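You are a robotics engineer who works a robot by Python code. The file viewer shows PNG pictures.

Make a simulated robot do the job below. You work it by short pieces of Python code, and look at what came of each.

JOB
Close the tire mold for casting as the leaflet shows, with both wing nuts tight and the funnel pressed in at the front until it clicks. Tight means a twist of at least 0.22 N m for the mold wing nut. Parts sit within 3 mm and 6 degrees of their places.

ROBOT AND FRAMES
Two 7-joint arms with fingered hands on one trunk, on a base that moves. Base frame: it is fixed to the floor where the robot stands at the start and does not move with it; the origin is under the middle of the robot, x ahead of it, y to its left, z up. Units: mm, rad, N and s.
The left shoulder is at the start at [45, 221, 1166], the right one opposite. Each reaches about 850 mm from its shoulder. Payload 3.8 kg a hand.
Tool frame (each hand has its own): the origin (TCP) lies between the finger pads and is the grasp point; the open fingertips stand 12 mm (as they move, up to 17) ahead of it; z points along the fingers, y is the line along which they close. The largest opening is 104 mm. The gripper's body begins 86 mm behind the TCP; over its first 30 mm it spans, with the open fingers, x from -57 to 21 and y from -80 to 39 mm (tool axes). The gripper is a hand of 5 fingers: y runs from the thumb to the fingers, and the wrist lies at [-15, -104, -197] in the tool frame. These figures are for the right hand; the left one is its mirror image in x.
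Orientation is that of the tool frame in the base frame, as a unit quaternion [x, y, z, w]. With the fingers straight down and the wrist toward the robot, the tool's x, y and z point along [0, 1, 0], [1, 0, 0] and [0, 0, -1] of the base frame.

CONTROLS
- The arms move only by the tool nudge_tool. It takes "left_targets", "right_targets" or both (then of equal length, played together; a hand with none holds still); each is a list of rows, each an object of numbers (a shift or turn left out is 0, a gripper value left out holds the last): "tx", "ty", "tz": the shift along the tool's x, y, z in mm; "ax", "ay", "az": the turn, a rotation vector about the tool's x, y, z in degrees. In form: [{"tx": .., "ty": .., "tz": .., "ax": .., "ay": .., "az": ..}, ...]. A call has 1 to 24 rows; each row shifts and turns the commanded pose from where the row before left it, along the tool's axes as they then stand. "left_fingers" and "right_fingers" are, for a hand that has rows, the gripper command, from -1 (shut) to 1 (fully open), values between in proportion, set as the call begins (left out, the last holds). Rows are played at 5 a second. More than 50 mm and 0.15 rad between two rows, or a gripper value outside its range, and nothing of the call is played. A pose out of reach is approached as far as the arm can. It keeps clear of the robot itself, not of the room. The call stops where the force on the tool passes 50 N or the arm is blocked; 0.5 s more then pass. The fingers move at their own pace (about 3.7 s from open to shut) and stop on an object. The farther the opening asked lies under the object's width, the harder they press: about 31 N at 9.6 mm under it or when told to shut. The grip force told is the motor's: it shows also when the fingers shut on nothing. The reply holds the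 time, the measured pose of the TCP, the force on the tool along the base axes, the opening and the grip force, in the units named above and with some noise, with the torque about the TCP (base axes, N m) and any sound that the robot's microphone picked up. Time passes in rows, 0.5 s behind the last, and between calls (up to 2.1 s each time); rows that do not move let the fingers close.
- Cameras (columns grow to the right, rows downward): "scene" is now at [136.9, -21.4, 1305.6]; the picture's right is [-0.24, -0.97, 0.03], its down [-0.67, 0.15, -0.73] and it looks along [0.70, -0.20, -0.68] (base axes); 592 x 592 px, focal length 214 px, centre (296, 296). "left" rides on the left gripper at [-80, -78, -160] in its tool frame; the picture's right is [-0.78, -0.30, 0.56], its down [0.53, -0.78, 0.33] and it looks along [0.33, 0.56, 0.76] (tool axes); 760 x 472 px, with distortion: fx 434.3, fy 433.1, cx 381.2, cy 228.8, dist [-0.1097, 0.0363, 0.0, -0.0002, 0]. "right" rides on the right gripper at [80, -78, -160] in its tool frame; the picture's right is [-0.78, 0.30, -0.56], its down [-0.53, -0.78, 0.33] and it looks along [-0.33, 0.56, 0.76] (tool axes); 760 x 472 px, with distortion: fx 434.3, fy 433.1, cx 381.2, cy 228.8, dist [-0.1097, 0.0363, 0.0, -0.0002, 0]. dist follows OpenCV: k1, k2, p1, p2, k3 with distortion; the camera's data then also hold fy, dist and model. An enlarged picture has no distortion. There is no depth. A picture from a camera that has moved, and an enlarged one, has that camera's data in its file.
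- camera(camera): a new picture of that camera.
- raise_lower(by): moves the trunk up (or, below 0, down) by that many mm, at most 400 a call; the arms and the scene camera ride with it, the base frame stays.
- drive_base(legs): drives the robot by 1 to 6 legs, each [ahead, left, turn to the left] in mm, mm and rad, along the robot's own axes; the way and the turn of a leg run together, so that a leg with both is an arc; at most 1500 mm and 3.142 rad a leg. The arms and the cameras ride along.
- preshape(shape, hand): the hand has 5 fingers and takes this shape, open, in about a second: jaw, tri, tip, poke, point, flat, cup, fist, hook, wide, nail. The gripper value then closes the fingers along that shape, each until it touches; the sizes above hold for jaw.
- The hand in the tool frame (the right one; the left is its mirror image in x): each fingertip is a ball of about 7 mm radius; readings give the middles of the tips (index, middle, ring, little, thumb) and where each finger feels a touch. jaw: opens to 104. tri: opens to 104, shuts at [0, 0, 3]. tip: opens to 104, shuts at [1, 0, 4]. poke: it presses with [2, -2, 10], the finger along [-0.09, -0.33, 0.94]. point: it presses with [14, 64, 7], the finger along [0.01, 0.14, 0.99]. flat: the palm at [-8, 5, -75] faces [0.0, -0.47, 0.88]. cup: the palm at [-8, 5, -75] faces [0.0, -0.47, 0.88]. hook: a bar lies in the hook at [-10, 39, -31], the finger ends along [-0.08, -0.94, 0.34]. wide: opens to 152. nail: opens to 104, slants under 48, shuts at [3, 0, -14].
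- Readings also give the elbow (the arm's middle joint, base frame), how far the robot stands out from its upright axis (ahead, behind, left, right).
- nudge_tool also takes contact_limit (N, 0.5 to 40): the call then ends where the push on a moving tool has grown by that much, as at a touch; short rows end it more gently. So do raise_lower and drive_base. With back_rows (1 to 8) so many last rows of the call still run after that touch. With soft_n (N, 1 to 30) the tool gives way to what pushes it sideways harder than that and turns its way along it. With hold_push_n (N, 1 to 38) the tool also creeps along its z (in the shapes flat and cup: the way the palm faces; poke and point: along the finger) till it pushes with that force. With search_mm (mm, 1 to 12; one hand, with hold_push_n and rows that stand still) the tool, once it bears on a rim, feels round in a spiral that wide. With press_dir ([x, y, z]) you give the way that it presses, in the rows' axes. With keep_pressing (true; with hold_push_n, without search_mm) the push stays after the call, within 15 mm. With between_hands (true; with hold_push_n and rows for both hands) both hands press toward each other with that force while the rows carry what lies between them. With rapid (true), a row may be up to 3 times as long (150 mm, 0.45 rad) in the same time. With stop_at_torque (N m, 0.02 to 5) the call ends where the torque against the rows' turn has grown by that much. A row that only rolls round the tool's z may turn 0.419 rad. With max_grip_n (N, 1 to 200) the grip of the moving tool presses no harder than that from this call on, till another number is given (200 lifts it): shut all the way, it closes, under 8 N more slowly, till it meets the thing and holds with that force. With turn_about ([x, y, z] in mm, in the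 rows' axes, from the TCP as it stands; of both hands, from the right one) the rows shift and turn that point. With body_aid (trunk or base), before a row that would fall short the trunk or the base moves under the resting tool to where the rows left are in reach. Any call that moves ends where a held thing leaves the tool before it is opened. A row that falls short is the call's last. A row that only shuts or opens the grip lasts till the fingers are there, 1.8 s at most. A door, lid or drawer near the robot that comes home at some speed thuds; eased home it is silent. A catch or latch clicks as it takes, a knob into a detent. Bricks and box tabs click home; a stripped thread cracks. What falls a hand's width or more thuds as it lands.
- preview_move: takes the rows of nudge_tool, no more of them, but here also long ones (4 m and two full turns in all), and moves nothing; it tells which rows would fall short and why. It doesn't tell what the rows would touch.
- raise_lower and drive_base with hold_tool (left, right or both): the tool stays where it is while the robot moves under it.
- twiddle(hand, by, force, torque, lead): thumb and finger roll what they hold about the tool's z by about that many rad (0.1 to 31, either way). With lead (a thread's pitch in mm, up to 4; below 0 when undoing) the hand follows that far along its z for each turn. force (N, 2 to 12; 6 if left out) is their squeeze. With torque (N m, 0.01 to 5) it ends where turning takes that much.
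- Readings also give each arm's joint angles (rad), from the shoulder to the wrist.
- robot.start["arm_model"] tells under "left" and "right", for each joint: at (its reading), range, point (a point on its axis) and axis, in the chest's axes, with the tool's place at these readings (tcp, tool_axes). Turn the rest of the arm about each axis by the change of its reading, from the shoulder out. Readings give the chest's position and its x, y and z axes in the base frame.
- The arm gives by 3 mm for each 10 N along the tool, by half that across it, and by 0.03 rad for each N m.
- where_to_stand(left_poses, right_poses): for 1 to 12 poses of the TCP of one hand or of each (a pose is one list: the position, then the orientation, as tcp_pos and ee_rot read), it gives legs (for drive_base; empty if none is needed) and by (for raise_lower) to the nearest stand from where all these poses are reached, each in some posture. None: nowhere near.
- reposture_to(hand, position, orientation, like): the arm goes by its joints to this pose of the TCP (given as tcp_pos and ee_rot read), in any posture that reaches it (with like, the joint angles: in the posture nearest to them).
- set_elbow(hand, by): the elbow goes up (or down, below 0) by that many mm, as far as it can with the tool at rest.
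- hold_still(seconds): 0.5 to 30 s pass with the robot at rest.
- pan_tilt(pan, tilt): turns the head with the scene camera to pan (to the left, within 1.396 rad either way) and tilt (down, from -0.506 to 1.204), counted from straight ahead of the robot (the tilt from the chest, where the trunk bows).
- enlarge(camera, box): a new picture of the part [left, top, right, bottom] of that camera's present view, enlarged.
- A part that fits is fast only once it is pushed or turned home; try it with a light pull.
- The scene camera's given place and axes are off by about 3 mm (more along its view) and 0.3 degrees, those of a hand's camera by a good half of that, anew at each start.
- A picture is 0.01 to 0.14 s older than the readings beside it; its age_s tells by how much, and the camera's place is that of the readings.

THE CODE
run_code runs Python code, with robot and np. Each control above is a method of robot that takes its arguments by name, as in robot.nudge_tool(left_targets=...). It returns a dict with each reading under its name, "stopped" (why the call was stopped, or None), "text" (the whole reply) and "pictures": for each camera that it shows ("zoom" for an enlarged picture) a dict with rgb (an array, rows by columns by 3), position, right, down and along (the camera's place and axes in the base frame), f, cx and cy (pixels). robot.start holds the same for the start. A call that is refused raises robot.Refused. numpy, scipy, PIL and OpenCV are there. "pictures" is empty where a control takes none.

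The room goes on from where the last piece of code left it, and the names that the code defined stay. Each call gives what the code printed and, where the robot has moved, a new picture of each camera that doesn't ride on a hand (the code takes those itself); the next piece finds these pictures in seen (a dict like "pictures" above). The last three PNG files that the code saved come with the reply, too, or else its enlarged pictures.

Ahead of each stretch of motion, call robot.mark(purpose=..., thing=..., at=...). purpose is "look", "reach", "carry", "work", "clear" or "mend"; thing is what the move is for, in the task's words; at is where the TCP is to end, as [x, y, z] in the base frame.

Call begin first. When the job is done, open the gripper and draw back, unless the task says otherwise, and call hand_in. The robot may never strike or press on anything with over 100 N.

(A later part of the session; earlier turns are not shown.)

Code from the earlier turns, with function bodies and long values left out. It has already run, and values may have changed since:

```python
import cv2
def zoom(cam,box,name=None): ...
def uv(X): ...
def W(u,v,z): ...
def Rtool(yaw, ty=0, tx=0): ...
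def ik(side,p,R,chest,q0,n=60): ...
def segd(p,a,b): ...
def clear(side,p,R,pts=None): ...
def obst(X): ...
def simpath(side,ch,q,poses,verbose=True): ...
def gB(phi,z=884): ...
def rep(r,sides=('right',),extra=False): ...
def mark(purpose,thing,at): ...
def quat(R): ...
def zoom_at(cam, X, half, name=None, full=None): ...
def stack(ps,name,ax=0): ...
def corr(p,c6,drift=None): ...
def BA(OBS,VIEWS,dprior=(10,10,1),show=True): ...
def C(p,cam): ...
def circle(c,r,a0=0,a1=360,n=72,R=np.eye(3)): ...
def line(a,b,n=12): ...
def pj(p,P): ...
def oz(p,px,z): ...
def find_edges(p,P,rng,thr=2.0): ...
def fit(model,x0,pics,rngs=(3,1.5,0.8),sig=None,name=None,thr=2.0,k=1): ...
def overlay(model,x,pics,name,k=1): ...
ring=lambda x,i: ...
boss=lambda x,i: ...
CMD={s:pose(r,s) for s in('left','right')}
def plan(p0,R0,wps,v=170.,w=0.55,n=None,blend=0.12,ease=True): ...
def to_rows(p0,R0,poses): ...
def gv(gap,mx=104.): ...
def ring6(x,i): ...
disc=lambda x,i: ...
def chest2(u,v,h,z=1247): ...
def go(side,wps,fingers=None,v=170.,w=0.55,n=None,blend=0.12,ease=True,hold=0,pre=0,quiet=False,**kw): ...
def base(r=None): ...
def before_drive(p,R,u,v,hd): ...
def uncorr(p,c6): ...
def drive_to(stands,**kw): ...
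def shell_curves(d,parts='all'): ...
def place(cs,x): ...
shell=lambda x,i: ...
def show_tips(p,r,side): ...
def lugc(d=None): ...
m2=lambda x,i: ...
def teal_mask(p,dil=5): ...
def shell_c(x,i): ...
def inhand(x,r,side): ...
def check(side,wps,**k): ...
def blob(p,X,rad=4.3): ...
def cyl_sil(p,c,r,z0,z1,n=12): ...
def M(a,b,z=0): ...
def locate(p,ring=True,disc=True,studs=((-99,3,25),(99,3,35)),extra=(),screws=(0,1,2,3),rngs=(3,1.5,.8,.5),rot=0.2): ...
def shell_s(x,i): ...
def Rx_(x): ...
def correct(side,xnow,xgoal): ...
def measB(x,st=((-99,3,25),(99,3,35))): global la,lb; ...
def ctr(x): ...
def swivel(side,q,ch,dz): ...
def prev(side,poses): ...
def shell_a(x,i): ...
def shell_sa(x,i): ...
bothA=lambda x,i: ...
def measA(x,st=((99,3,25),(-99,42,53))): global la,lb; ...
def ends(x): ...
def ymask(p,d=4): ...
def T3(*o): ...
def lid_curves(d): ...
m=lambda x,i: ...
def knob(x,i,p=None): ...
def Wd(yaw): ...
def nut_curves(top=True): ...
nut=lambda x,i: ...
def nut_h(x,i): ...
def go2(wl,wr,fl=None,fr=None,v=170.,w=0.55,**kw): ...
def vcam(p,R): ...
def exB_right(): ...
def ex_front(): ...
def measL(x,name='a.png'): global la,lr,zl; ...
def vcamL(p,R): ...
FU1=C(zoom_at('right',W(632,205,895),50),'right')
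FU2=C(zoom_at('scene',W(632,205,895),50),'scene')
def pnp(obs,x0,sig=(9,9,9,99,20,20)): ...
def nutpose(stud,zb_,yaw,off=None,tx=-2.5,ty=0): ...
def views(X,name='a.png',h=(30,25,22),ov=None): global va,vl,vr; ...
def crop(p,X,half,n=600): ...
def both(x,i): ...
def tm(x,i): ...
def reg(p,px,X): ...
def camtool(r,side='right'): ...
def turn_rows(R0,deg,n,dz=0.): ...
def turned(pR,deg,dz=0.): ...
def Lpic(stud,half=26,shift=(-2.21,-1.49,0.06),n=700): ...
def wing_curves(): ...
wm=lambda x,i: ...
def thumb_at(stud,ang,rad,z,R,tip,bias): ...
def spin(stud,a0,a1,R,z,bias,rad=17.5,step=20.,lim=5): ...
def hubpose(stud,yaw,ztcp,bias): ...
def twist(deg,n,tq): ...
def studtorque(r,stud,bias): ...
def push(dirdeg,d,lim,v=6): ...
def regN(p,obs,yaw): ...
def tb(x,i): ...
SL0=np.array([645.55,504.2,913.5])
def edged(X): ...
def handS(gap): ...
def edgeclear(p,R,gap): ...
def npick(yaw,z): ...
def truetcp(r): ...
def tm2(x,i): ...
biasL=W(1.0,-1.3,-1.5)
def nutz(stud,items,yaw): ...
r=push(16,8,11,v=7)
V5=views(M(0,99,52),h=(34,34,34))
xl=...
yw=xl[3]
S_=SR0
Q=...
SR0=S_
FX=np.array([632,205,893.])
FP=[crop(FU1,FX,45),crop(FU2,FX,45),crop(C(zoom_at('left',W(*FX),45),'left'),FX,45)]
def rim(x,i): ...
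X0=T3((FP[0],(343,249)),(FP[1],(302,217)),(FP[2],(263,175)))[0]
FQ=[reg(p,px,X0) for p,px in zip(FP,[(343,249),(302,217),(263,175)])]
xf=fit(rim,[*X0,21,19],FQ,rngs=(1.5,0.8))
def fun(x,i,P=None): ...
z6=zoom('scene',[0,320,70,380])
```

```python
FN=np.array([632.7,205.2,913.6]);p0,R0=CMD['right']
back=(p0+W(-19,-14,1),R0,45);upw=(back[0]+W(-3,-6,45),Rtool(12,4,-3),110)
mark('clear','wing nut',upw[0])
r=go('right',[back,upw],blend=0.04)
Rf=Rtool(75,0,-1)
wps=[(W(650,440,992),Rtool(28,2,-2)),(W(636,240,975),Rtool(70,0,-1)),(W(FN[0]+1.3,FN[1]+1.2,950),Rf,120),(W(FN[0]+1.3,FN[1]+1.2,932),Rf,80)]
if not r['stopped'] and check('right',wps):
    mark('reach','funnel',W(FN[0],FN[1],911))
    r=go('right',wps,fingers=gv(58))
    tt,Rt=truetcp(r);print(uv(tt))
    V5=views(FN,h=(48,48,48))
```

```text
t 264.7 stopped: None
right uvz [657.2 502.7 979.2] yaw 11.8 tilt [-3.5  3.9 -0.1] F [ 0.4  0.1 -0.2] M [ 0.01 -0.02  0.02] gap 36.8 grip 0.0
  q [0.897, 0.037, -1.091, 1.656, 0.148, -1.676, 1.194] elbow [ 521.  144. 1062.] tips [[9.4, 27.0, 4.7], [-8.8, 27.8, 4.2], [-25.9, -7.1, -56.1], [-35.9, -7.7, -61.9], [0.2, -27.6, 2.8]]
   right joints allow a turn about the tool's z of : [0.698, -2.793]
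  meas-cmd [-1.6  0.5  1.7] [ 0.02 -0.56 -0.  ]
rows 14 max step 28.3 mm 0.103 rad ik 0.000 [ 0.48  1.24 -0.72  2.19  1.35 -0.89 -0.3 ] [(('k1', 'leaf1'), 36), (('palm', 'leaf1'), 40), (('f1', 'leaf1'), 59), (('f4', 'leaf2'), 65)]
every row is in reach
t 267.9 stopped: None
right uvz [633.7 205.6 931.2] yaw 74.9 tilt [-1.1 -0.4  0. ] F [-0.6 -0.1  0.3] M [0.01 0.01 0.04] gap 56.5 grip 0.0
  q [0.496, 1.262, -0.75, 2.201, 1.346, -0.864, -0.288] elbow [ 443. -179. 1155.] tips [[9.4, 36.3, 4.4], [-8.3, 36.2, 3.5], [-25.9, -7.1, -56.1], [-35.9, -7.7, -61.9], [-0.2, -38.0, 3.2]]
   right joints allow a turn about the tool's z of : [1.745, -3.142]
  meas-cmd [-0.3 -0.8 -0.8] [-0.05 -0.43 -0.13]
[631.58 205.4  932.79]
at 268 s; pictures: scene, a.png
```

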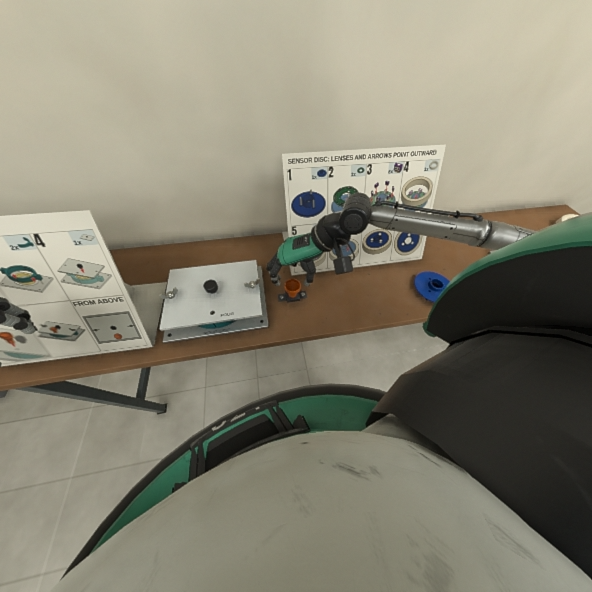

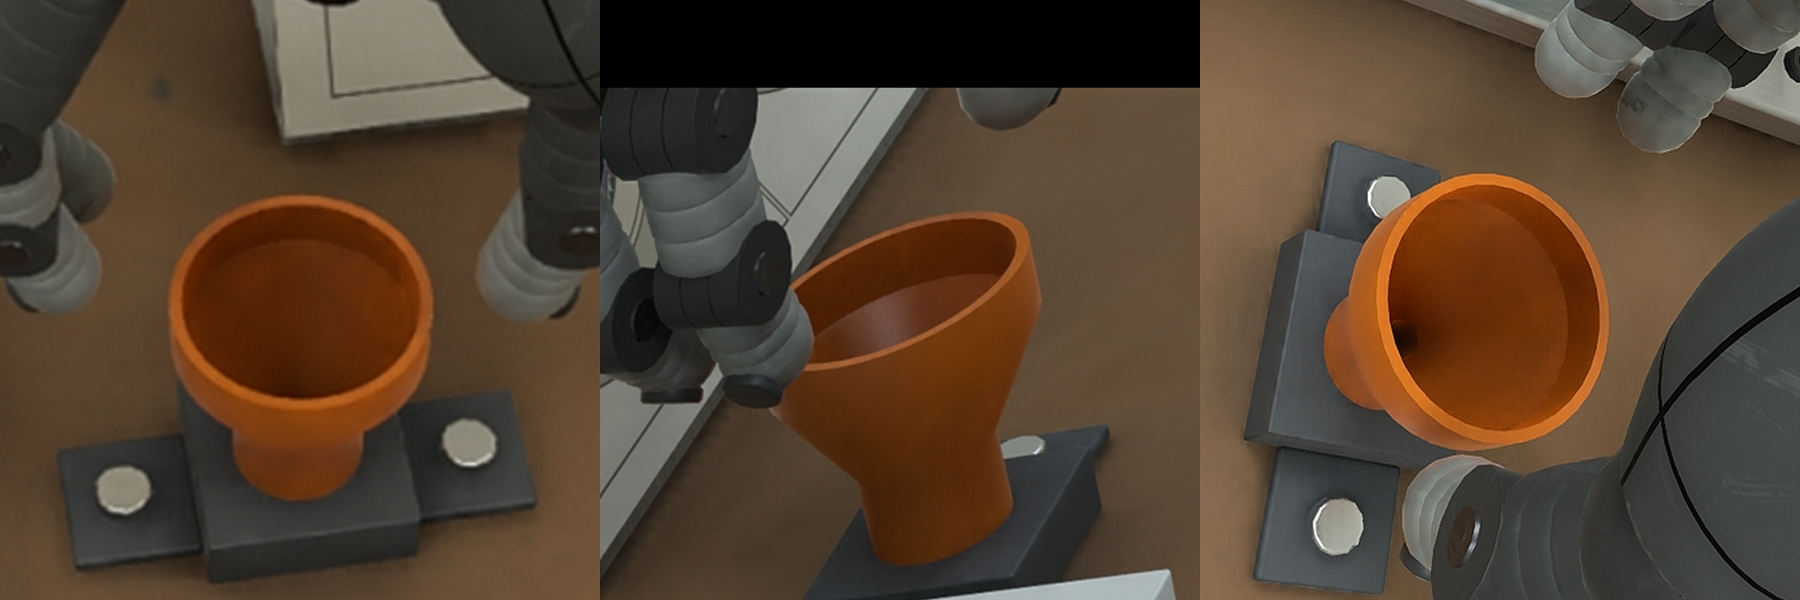

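```python
Q=[reg(V5[0],(301,301),FN),reg(V5[1],(292,291),FN),reg(V5[2],(293,311),FN)]
ti=T3((Q[0],(56,270)),(Q[1],(162,343)),(Q[2],(380,53)));th=T3((Q[0],(523,276)),(Q[1],(402,85)),(Q[2],(255,507)));tmid=T3((Q[0],(72,180)),(Q[2],(461,107)))
print(ti,th,tmid)
tp=r['right_fingertips'];est=[X[0]-uv(Rt@np.array(tp[k])) for X,k in((ti,0),(th,4),(tmid,1))];print(np.round(est,1));tc=np.mean(est,0);print(tc,uv(CMD['right'][0]))
```

```text
reg [0.15 0.14 0.09]
reg [-1.06  0.28 -1.58]
reg [0.57 1.76 0.84]
(array([633.54, 244.77, 930.1 ]), [1.17, 0.43, 0.96]) (array([623.5 , 172.75, 926.8 ]), [1.18, 1.02, 0.76]) (array([648.02, 239.35, 933.43]), [0.7, 0.7])
[[633.1 207.2 933.9]
 [633.2 209.4 930.7]
 [630.5 206.5 936.2]]
[632.26 207.72 933.6 ] [634.  206.4 932. ]
at 268 s; pictures: none, as the robot has not moved
```

```python
p0,R0=CMD['right'];Rf=Rtool(75,0.3,-0.5)
r=go('right',[(p0+W(0.6,-1.2,-21.3),Rf)],v=40)
if np.linalg.norm(r['right_ft_force'])<2.5 and 'right_touch' not in r:
    r=go('right',[],fingers=-1,max_grip_n=20,hold=5)
V5=views(FN-[0,0,12],h=(48,48,48))
```

```text
t 268.9 stopped: None
right uvz [633.2 205.4 911.3] yaw 74.9 tilt [-0.6  0.  -0. ] F [0.1 0.1 0.3] M [-0.01 -0.01  0.01] gap 56.5 grip 0.2
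  q [0.478, 1.225, -0.777, 2.162, 1.314, -0.855, -0.304] elbow [ 441. -176. 1146.] tips [[9.4, 36.3, 4.4], [-8.3, 36.2, 3.5], [-25.9, -7.1, -56.1], [-35.9, -7.7, -61.9], [-0.2, -38.0, 3.2]]
   right joints allow a turn about the tool's z of : [1.745, -3.142]
  meas-cmd [-1.4  0.2  0.6] [ 0.01 -0.27 -0.13]
t 271.4 stopped: None
right uvz [633.3 205.4 911.5] yaw 74.9 tilt [-0.6 -0.1  0. ] F [-1.2  0.2  1. ] M [ 0.   -0.01  0.02] gap 31.4 grip 16.3
  q [0.478, 1.227, -0.777, 2.164, 1.314, -0.855, -0.302] elbow [ 441. -176. 1146.] tips [[8.9, 22.3, 4.4], [-9.4, 23.3, 3.5], [-25.2, -5.5, -64.3], [-37.0, -6.5, -70.3], [1.2, -25.7, 3.5]]
   left_mean force : [-0.04, 0.04, -0.09]
   right_mean force : [-0.01, 0.11, -0.13]
   right_touch : [[6.1, 19.3, 4.4], [-7.3, 17.8, 3.8], None, None, [-0.2, -20.9, 2.7]]
   right joints allow a turn about the tool's z of : [1.745, -3.142]
  meas-cmd [-1.3  0.2  0.8] [ 0.01 -0.39 -0.13]
at 271 s; pictures: scene, a.png
```

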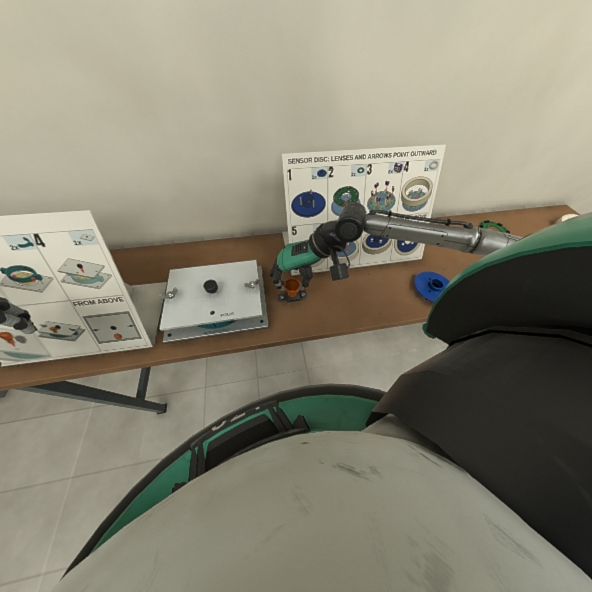

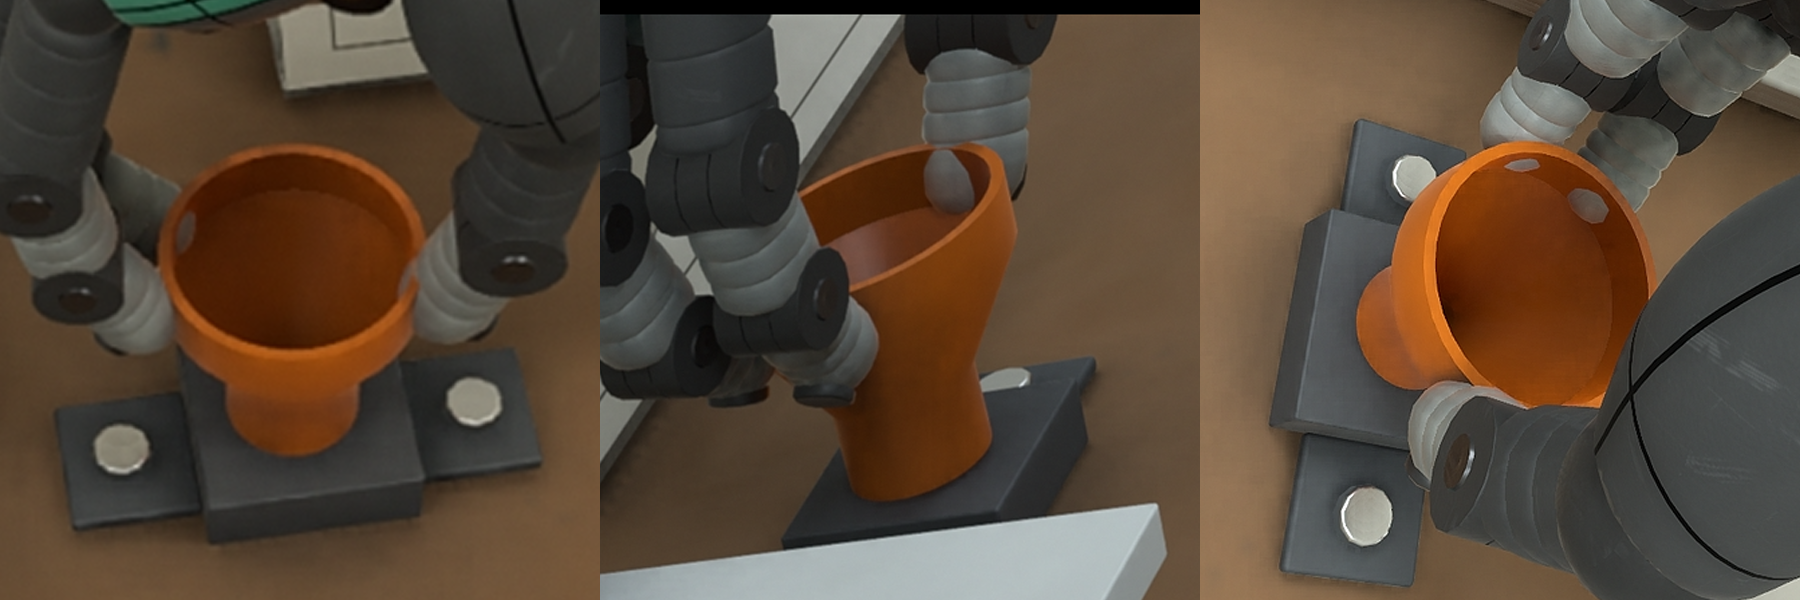

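```python
PH=np.array([582.9,404.7,913.5]);H0=views(PH,name='b.png',h=(25,25,25)) if False else None
hs=C(zoom_at('scene',W(*PH),30),'scene');hl=C(zoom_at('left',W(*PH),30),'left');H0=[crop(hs,PH,30),crop(hl,PH,30)]
p0,R0=CMD['right'];G0=(p0.copy(),R0.copy());goal=p0+W(PH[0]-FN[0],PH[1]-FN[1],56)
mark('carry','funnel',goal-[0,0,14])
r=go('right',[(p0+W(0,0,14),R0)],v=20,contact_limit=10)
wps=[(p0+W(-2,8,62),R0),(p0+W(-22,70,80),R0),(goal+W(2,-22,18),R0),(goal,R0,70)]
if not r['stopped'] and check('right',wps):
    r=go('right',wps,v=150)
    V5=views(PH+[0,0,28],h=(45,45,42))
```

```text
t 272.7 stopped: None
right uvz [632.9 205.4 925.3] yaw 74.9 tilt [-0.6 -0.1  0. ] F [-0.9  0.3  0.8] M [ 0.   -0.01 -0.03] gap 31.4 grip 16.6
  q [0.492, 1.241, -0.759, 2.185, 1.335, -0.876, -0.29] elbow [ 443. -179. 1152.] tips [[9.5, 23.0, 4.7], [-9.4, 23.3, 3.5], [-24.4, -5.0, -65.5], [-37.3, -5.1, -71.2], [1.2, -25.7, 3.5]]
   right_touch : [[6.1, 18.5, 4.0], [-7.5, 18.5, 3.9], None, None, [-0.2, -21.1, 2.9]]
   right joints allow a turn about the tool's z of : [1.745, -3.142]
  meas-cmd [-1.7  0.2  0.6] [ 0.01 -0.39 -0.13]
rows 10 max step 33.2 mm 0.000 rad ik 0.000 [ 0.81  0.56 -1.01  2.09  0.88 -1.27  0.19] [(('f4', 'leaf2'), 69), (('k4', 'leaf2'), 79), (('palm', 'leaf2'), 88), (('f1', 'leaf1'), 94)]
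every row is in reach
t 275.2 stopped: None
right uvz [583.8 405.  968. ] yaw 74.9 tilt [-0.6  0.1 -0. ] F [0.1 0.  0.4] M [0.01 0.01 0.02] gap 30.9 grip 20.2
  q [0.806, 0.559, -1.011, 2.098, 0.866, -1.278, 0.195] elbow [ 525.  -14. 1065.] tips [[9.7, 22.8, 3.2], [-9.0, 21.7, 3.7], [-24.5, -4.3, -65.7], [-37.3, -5.1, -71.2], [-0.1, -25.8, 3.0]]
   right_touch : [[7.3, 17.5, 3.5], [-7.2, 17.8, 3.7], None, None, [-0.9, -21.3, 2.8]]
   right joints allow a turn about the tool's z of : [1.222, -3.316]
  meas-cmd [-1.   0.3  1.3] [ 0.01 -0.16 -0.13]
at 275 s; pictures: scene, a.png
```

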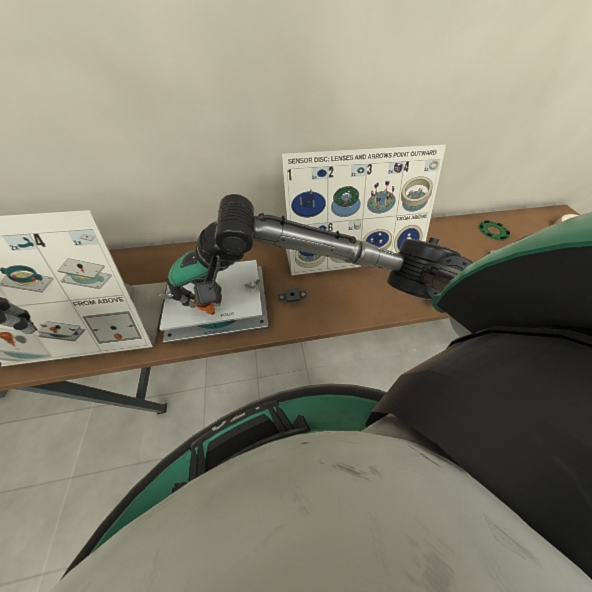

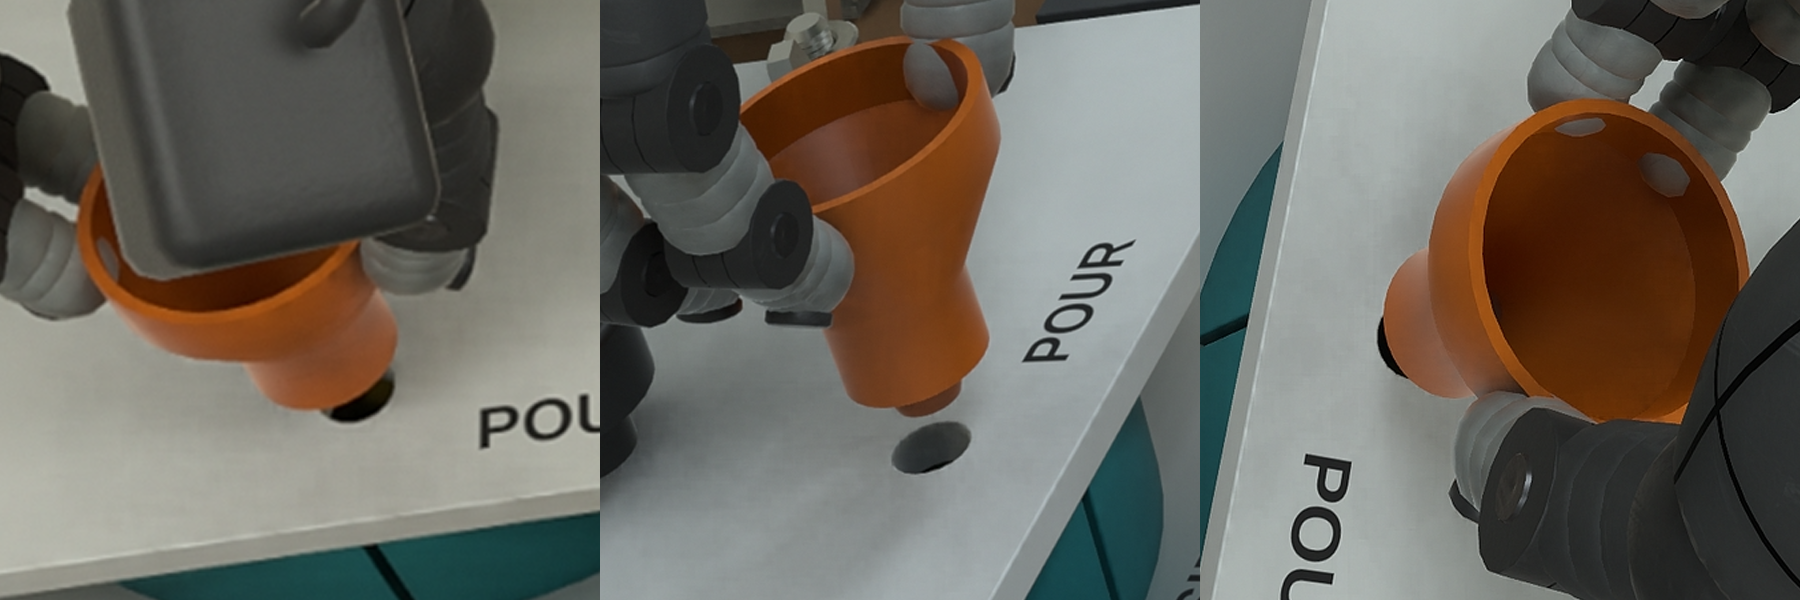

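```python
Q=[reg(V5[0],(357,389),PH),reg(V5[1],(331,447),PH),reg(V5[2],(213,338),PH)]
def az(p,c): o=uv(p['position'])-np.array(c);return np.degrees(np.arctan2(o[1],o[0]))
hr=fit(lambda x,i:[circle([x[0],x[1],913.5],x[2],n=40)],[*PH[:2],6],[Q[1]],rngs=(1,0.5))
for k,w_ in((0,60),(1,180),(2,40)):
    a=az(Q[k],PH)+(0 if k<2 else 10);h=fit(lambda x,i:[circle([x[0],x[1],913.5],hr[2],a-w_,a+w_,30)],PH[:2],[Q[k]],rngs=(1,0.5));Q[k]=dict(Q[k]);Q[k]['position']=Q[k]['position']+W(*(PH[:2]-h),0)
def fm(x,i):
    p=Q[i];a=az(p,x[:3]);xx=[x[0],x[1],x[2],0,x[3],x[4]]
    if i==0: cs=[circle([0,0,42],21,a-80,a+40,30),circle([0,0,42],19.1,a-70,a+30,30),circle([0,0,0],11,a-85,a+85,30)]
    if i==1: cs=[circle([0,0,42],21,a-10,a+110,24),circle([0,0,42],21,a+150,a+245,20),circle([0,0,42],19.1,a+150,a+245,20),circle([0,0,0],11,a-85,a+85,30),circle([0,0,-x[5]],x[6],a-70,a+70,20)]
    if i==2: cs=[circle([0,0,42],21,a-190,a+45,50),circle([0,0,42],19.1,a-190,a+45,50),circle([0,0,0],11,a-70,a+70,30)]
    return place(cs,xx)
x0=T3((Q[0],(321,347)),(Q[1],(317,361)),(Q[2],(252,323)));print(x0)
xf=fit(fm,[*x0[0],0,0,8,5],Q,rngs=(2,1,0.6),sig=(9,9,9,5,5,1,1))
overlay(lambda x,i:fm(x,i)+[circle(PH,hr[2],n=30)],xf,Q,'a.png')
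```

```text
reg [-0.02  0.1   0.02]
reg [-2.19 -0.97 -0.58]
reg [-0.42  0.96  0.04]
fit [582.81 404.85   6.04] n 40 med 0.03
fit [583.04 404.96] n 30 med 0.01
fit [582.8  404.85] n 30 med 0.03
fit [582.99 404.66] n 30 med 0.01
(array([580.9 , 404.39, 930.22]), [0.42, 0.16, 0.4])
fit [580.9  404.43 930.39  -0.76   1.35   7.33   4.58] n 321 med 0.10
at 275 s; pictures: a.png
```

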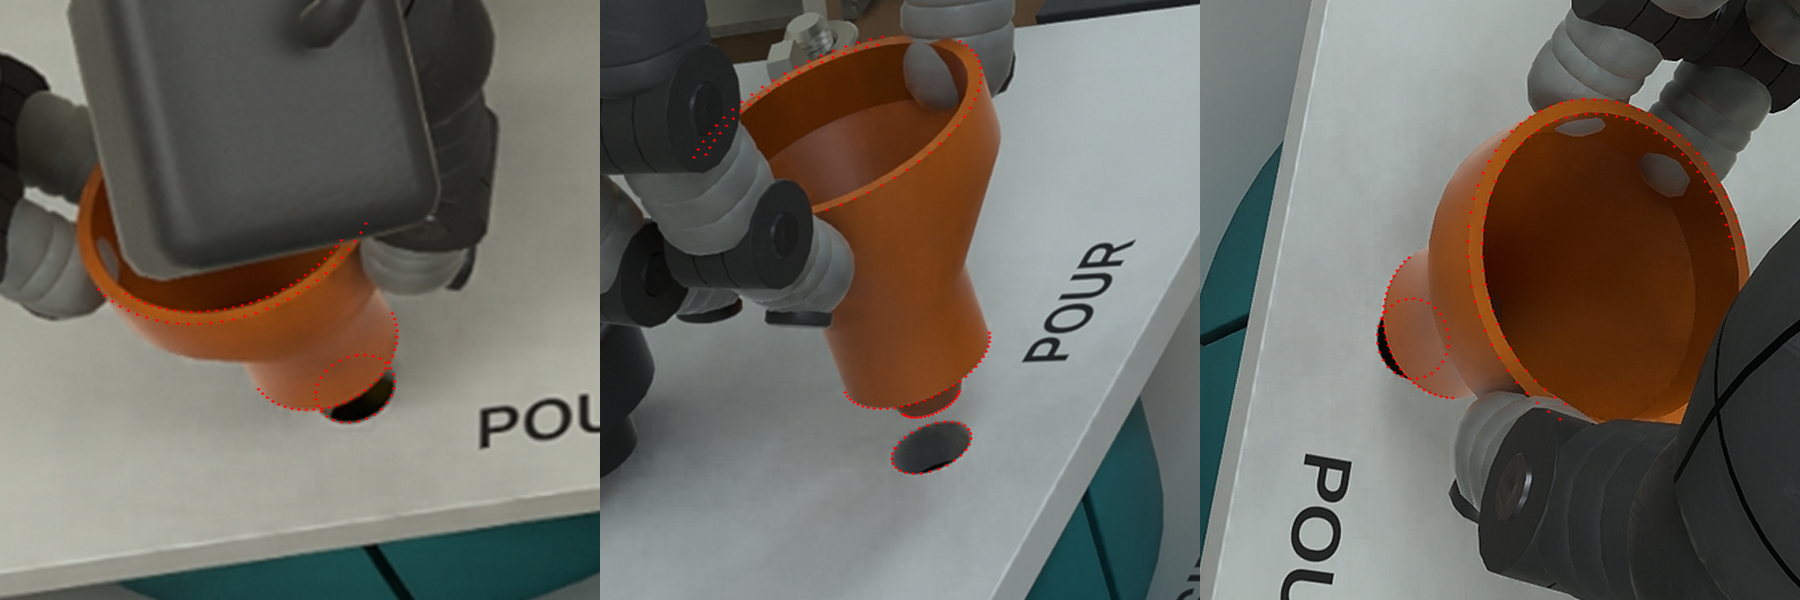

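```python
pg,Rg=correct('right',[*xf[:3],0,xf[3],xf[4]],[PH[0],PH[1],923.5,0,0,0]);C1=(pg.copy(),Rg.copy())
r=go('right',[(pg,Rg,10),(pg+W(0,0,-11.5),Rg,6)],ease=False,contact_limit=4,blend=0.02)
print('neck z',923.5+CMD['right'][0][2]-pg[2])
V5=views(PH+[0,0,20],h=(45,45,42))
```

```text
t 277.7 stopped: stopped in row 10 (right hand): the force on the tool changed by as much as was asked; the commanded pose now lies on the row's line, as far along as the tool got
right uvz [585.6 404.3 956.9] yaw 75.0 tilt [-1.4 -1.2  0. ] F [ 0.1 -0.6  1. ] M [-0.02 -0.01 -0.04] gap 31.3 grip 19.9
  q [0.784, 0.569, -1.025, 2.098, 0.824, -1.241, 0.187] elbow [ 520.  -18. 1067.] tips [[7.9, 21.8, 4.2], [-9.0, 21.7, 3.7], [-24.5, -4.3, -65.7], [-37.3, -5.1, -71.2], [0.6, -25.4, 3.1]]
   right_touch : [[5.6, 19.5, 4.4], [-7.6, 18.4, 3.5], None, None, [0.9, -21.0, 3.5]]
   right joints allow a turn about the tool's z of : [1.222, -3.316]
   stopped in row 10 (right hand) : the force on the tool changed by as much as was asked; the commanded pose now lies on the row's line, as far along as the tool got
  meas-cmd [-0.3 -0.1  0. ] [-0.28 -0.3  -0.03]
neck z 920.4926150177207
at 278 s; pictures: scene, a.png
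```

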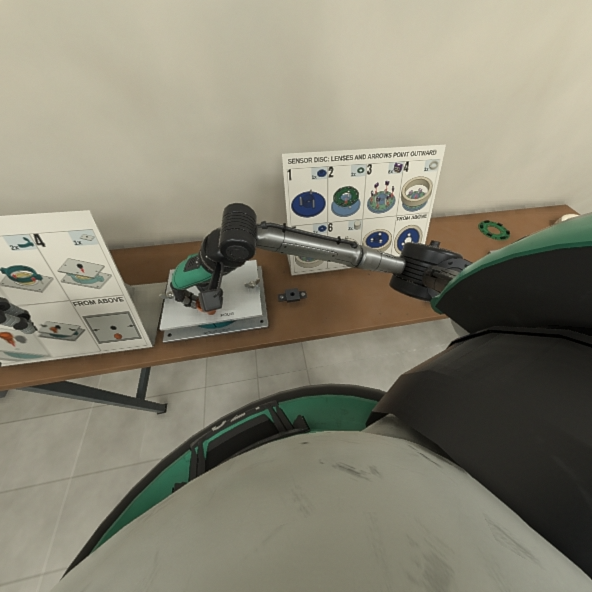

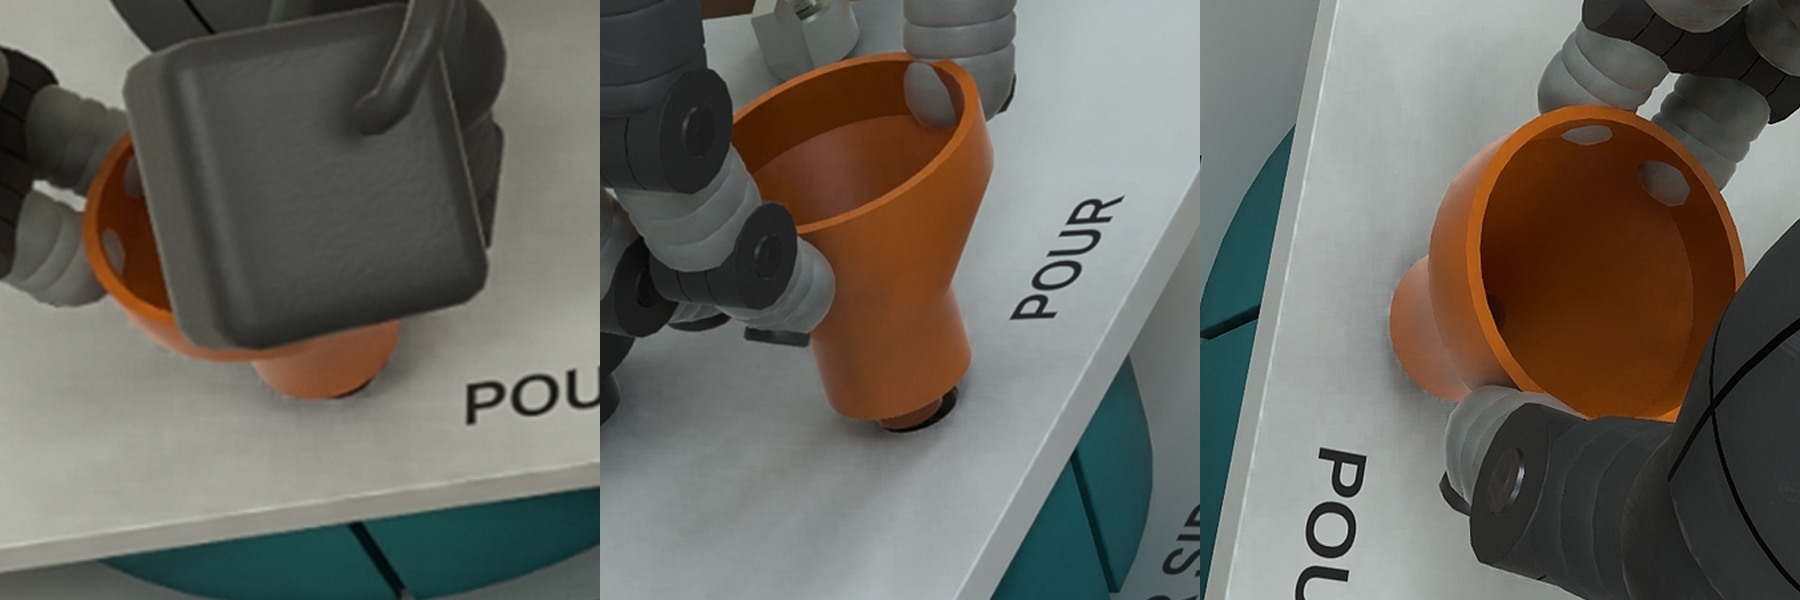

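```python
Q0=Q
def ortho(p,c,half=16,k=10):
    g=np.linspace(-half,half,2*half*k);U_,V_=np.meshgrid(g,g);P=np.c_[c[0]+U_.ravel(),c[1]+V_.ravel(),np.full(U_.size,913.5)];px=(pj(p,P)-.5).astype(np.float32)
    return cv2.remap(cv2.cvtColor(p['rgb'],cv2.COLOR_RGB2GRAY),px[:,0].reshape(U_.shape),px[:,1].reshape(U_.shape),cv2.INTER_LINEAR).astype(np.float32)
TXT=oz(Q0[1],(470,325),913.5);print(TXT)
def regT(p,p0):
    T=ortho(p0,TXT,7);I=ortho(p,TXT,13);res=cv2.matchTemplate(I,T,cv2.TM_CCOEFF_NORMED);_,mx,_,loc=cv2.minMaxLoc(res);d=(np.array(loc)-60)/10;print('regT',round(mx,2),d)
    q=dict(p);q['position']=p['position']-W(d[0],d[1],0);return q
Q=[regT(a,b) for a,b in zip(V5,Q0)]
def fm2(x,i):
    p=Q[i];a=az(p,x[:3]);xx=[x[0],x[1],x[2],0,x[3],x[4]]
    if i==0: cs=[circle([0,0,42],21,a-90,a-45,14),circle([0,0,0],11,a-80,a+60,30)]
    if i==1: cs=[circle([0,0,42],21,a-10,a+110,24),circle([0,0,42],21,a+150,a+215,20),circle([0,0,42],19.1,a+150,a+215,20),circle([0,0,0],11,a-85,a+85,30)]
    if i==2: cs=[circle([0,0,42],21,a-190,a+45,50),circle([0,0,42],19.1,a-190,a+45,50),circle([0,0,0],11,a-70,a+70,30)]
    return place(cs,xx)
x0=T3((Q[0],(326,336)),(Q[1],(299,374)),(Q[2],(258,326)));print(x0)
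xf=fit(fm2,[*x0[0],0,0],Q,rngs=(2,1,0.6),sig=(9,9,9,5,5))
overlay(lambda x,i:fm2(x,i)+[circle(PH,hr[2],n=30)],xf,Q,'a.png')
```

```text
[571.99 376.11 913.5 ]
regT 0.99 [0.  0.1]
regT 1.0 [2.5 0.4]
regT 1.0 [-0.4 -0.9]
(array([584.33, 404.67, 919.84]), [0.24, 0.08, 0.24])
fit [584.11 404.68 920.04   0.39   0.95] n 235 med 0.09
at 278 s; pictures: a.png
```

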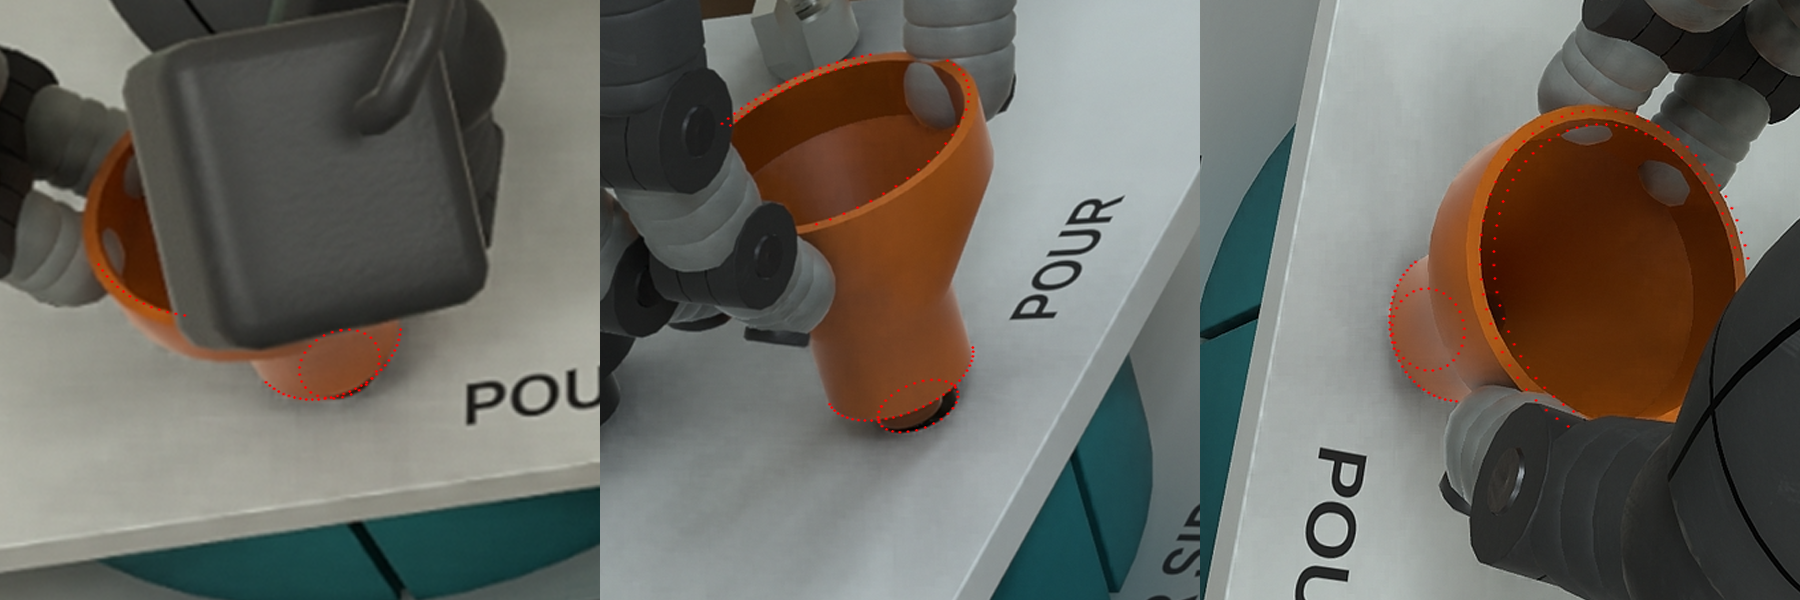

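```python
p0,R0=CMD['right'];pg=p0+W(-1.5,0,0)
mark('work','funnel',pg-[0,0,7])
r=go('right',[(pg,R0,4),(pg+W(0,0,-9),R0,5)],ease=False,contact_limit=5,blend=0.02)
print('neck z',920+CMD['right'][0][2]-pg[2])
V5=views(PH+[0,0,20],h=(45,45,42))
```

```text
t 280.0 stopped: None
right uvz [583.8 404.7 951.7] yaw 74.9 tilt [-1.9 -1.3  0. ] F [ 0.5 -1.2  3. ] M [-0.06  0.02 -0.03] gap 30.9 grip 19.6
  q [0.766, 0.574, -1.03, 2.098, 0.806, -1.218, 0.183] elbow [ 514.  -23. 1064.] tips [[7.9, 21.8, 4.2], [-8.9, 22.8, 4.2], [-24.5, -4.3, -65.7], [-37.3, -5.1, -71.2], [0.3, -24.6, 2.6]]
   right_touch : [[5.4, 19.0, 3.9], [-8.7, 18.3, 4.1], None, None, [-1.0, -20.5, 3.2]]
   right joints allow a turn about the tool's z of : [1.396, -3.316]
   heard : snap
  meas-cmd [-0.7  0.2  3.8] [ 0.17 -0.53 -0.14]
neck z 910.9999999999999
at 280 s; pictures: scene, a.png
```

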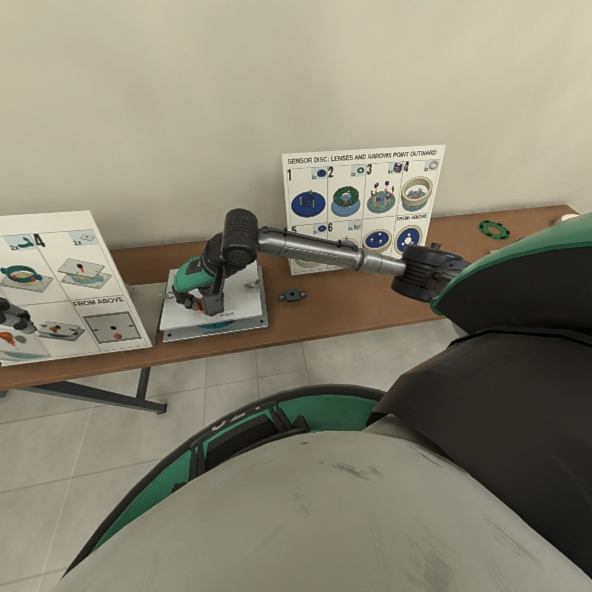

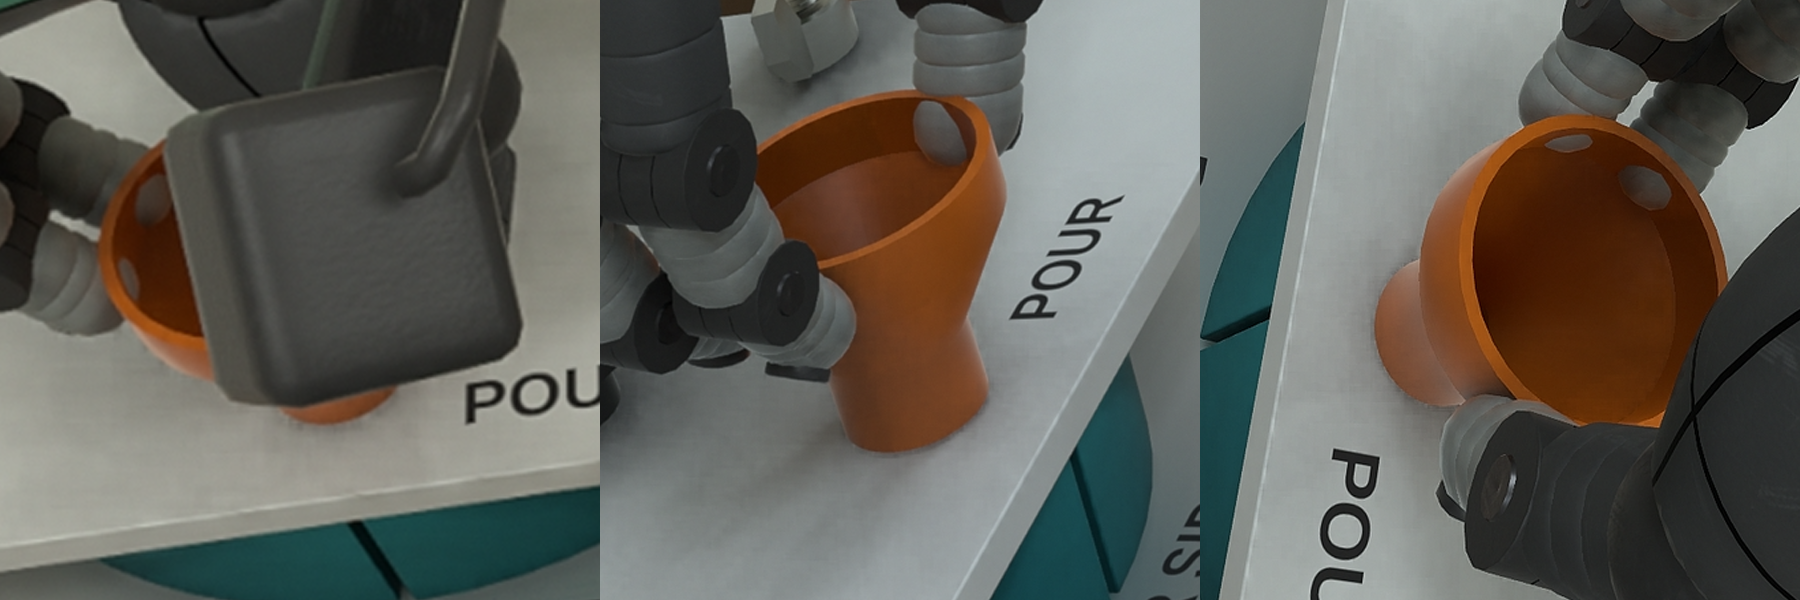

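```python
print([l for l in r['text'].split('\n') if 'hear' in l or 'snap' in l])
Q=[regT(a,b) for a,b in zip(V5,Q0)]
def fm3(x,i):
    p=Q[i];a=az(p,x[:3]);xx=[x[0],x[1],x[2],0,x[3],x[4]]
    if i==0: cs=[circle([0,0,42],21,a-130,a-45,14),circle([0,0,0],11,a-50,a+40,20)]
    if i==1: cs=[circle([0,0,42],21,a-10,a+110,24),circle([0,0,42],21,a+150,a+215,20),circle([0,0,42],19.1,a+150,a+215,20),circle([0,0,0],11,a-85,a+85,30)]
    if i==2: cs=[circle([0,0,42],21,a-190,a+30,50),circle([0,0,42],19.1,a-190,a+30,50),circle([0,0,0],11,a-70,a+70,30)]
    return place(cs,xx)
xf=fit(fm3,[*PH[:2],914.5,0,-0.5],Q,rngs=(1.0,0.8,0.5),sig=(9,9,9,5,5))
overlay(lambda x,i:fm3(x,i)+[circle(PH,11,n=24)],xf,Q,'a.png')
```

```text
['heard: snap']
regT 1.0 [0.2 0.1]
regT 0.99 [2.5 0.4]
regT 1.0 [ 1.6 -0.7]
fit [582.91 405.   913.95  -0.3   -0.01] n 254 med 0.08
at 280 s; pictures: a.png
```

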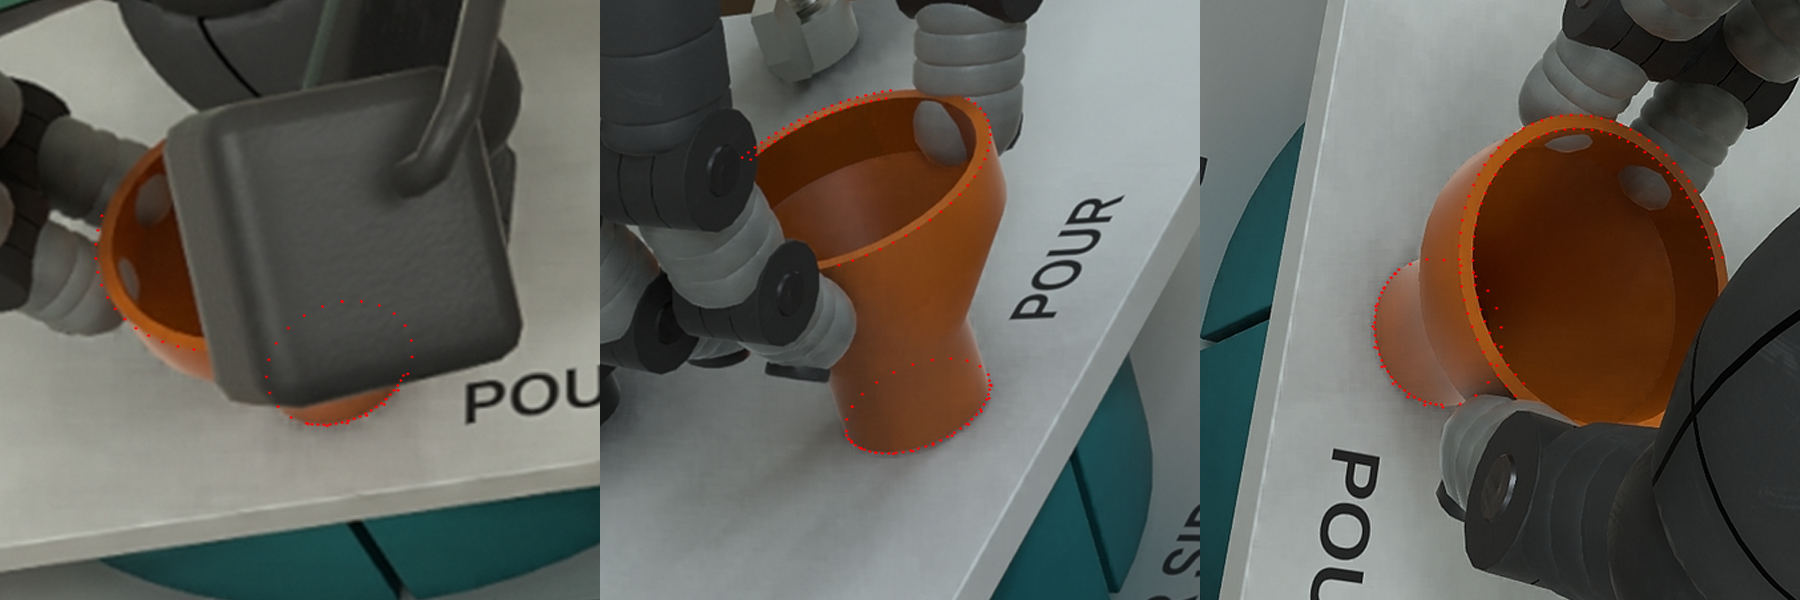

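```python
p0,R0=CMD['right'];Pz=p0.copy()
r=go('right',[(Pz+W(0,0,-4.5),R0)],v=6,ease=False)
r=go('right',[(Pz+W(0,0,2.5),R0,10),(Pz+W(0,0,4.6),R0,4)],ease=False,hold=3,blend=0.02)
V5=views(PH+[0,0,20],h=(45,45,42))
Q=[regT(a,b) for a,b in zip(V5,Q0)]
xf=fit(fm3,[*PH[:2],914.2,0,0],Q,rngs=(1.0,0.8,0.5),sig=(9,9,9,5,5))
overlay(lambda x,i:fm3(x,i),xf,Q,'a.png')
```

```text
t 281.0 stopped: None
right uvz [583.5 405.4 950.3] yaw 74.8 tilt [-2.1 -1.1  0. ] F [-1.3 -4.3 11.9] M [-0.16  0.07 -0.05] gap 31.2 grip 20.1
  q [0.766, 0.572, -1.031, 2.093, 0.803, -1.215, 0.183] elbow [ 516.  -18. 1061.] tips [[7.9, 21.8, 4.2], [-8.6, 21.8, 4.0], [-24.5, -4.3, -65.7], [-37.3, -5.1, -71.2], [-1.8, -25.9, 2.2]]
   right_touch : [[4.1, 17.6, 3.3], [-9.0, 18.1, 4.1], None, None, [-1.2, -20.9, 2.5]]
   right joints allow a turn about the tool's z of : [1.396, -3.316]
  meas-cmd [-0.9  1.   6.9] [ 0.41 -0.41 -0.28]
t 283.2 stopped: None
right uvz [584.1 405.7 951.3] yaw 74.9 tilt [-1.8 -0.9  0. ] F [-1.3  0.3 -4.4] M [-0.03  0.05  0.  ] gap 31.0 grip 20.0
  q [0.768, 0.574, -1.028, 2.098, 0.81, -1.222, 0.185] elbow [ 517.  -21. 1063.] tips [[7.9, 21.8, 4.2], [-8.6, 21.8, 4.0], [-24.5, -4.3, -65.7], [-37.3, -5.1, -71.2], [-0.1, -25.6, 2.9]]
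   left_mean force : [-0.35, 0.13, -0.06]
   right_mean force : [-0.43, -0.33, -3.9]
   right_touch : [[5.3, 18.0, 3.9], [-9.7, 17.0, 3.8], None, None, [-1.1, -21.0, 3.3]]
   right joints allow a turn about the tool's z of : [1.571, -3.316]
  meas-cmd [-0.3  1.2 -1.2] [ 0.18 -0.19 -0.16]
regT 0.99 [0.2 0.2]
regT 1.0 [2.5 0.3]
regT 0.99 [ 0.9 -1.3]
fit [582.95 404.77 913.61  -0.26   0.02] n 256 med 0.08
at 283 s; pictures: scene, a.png
```

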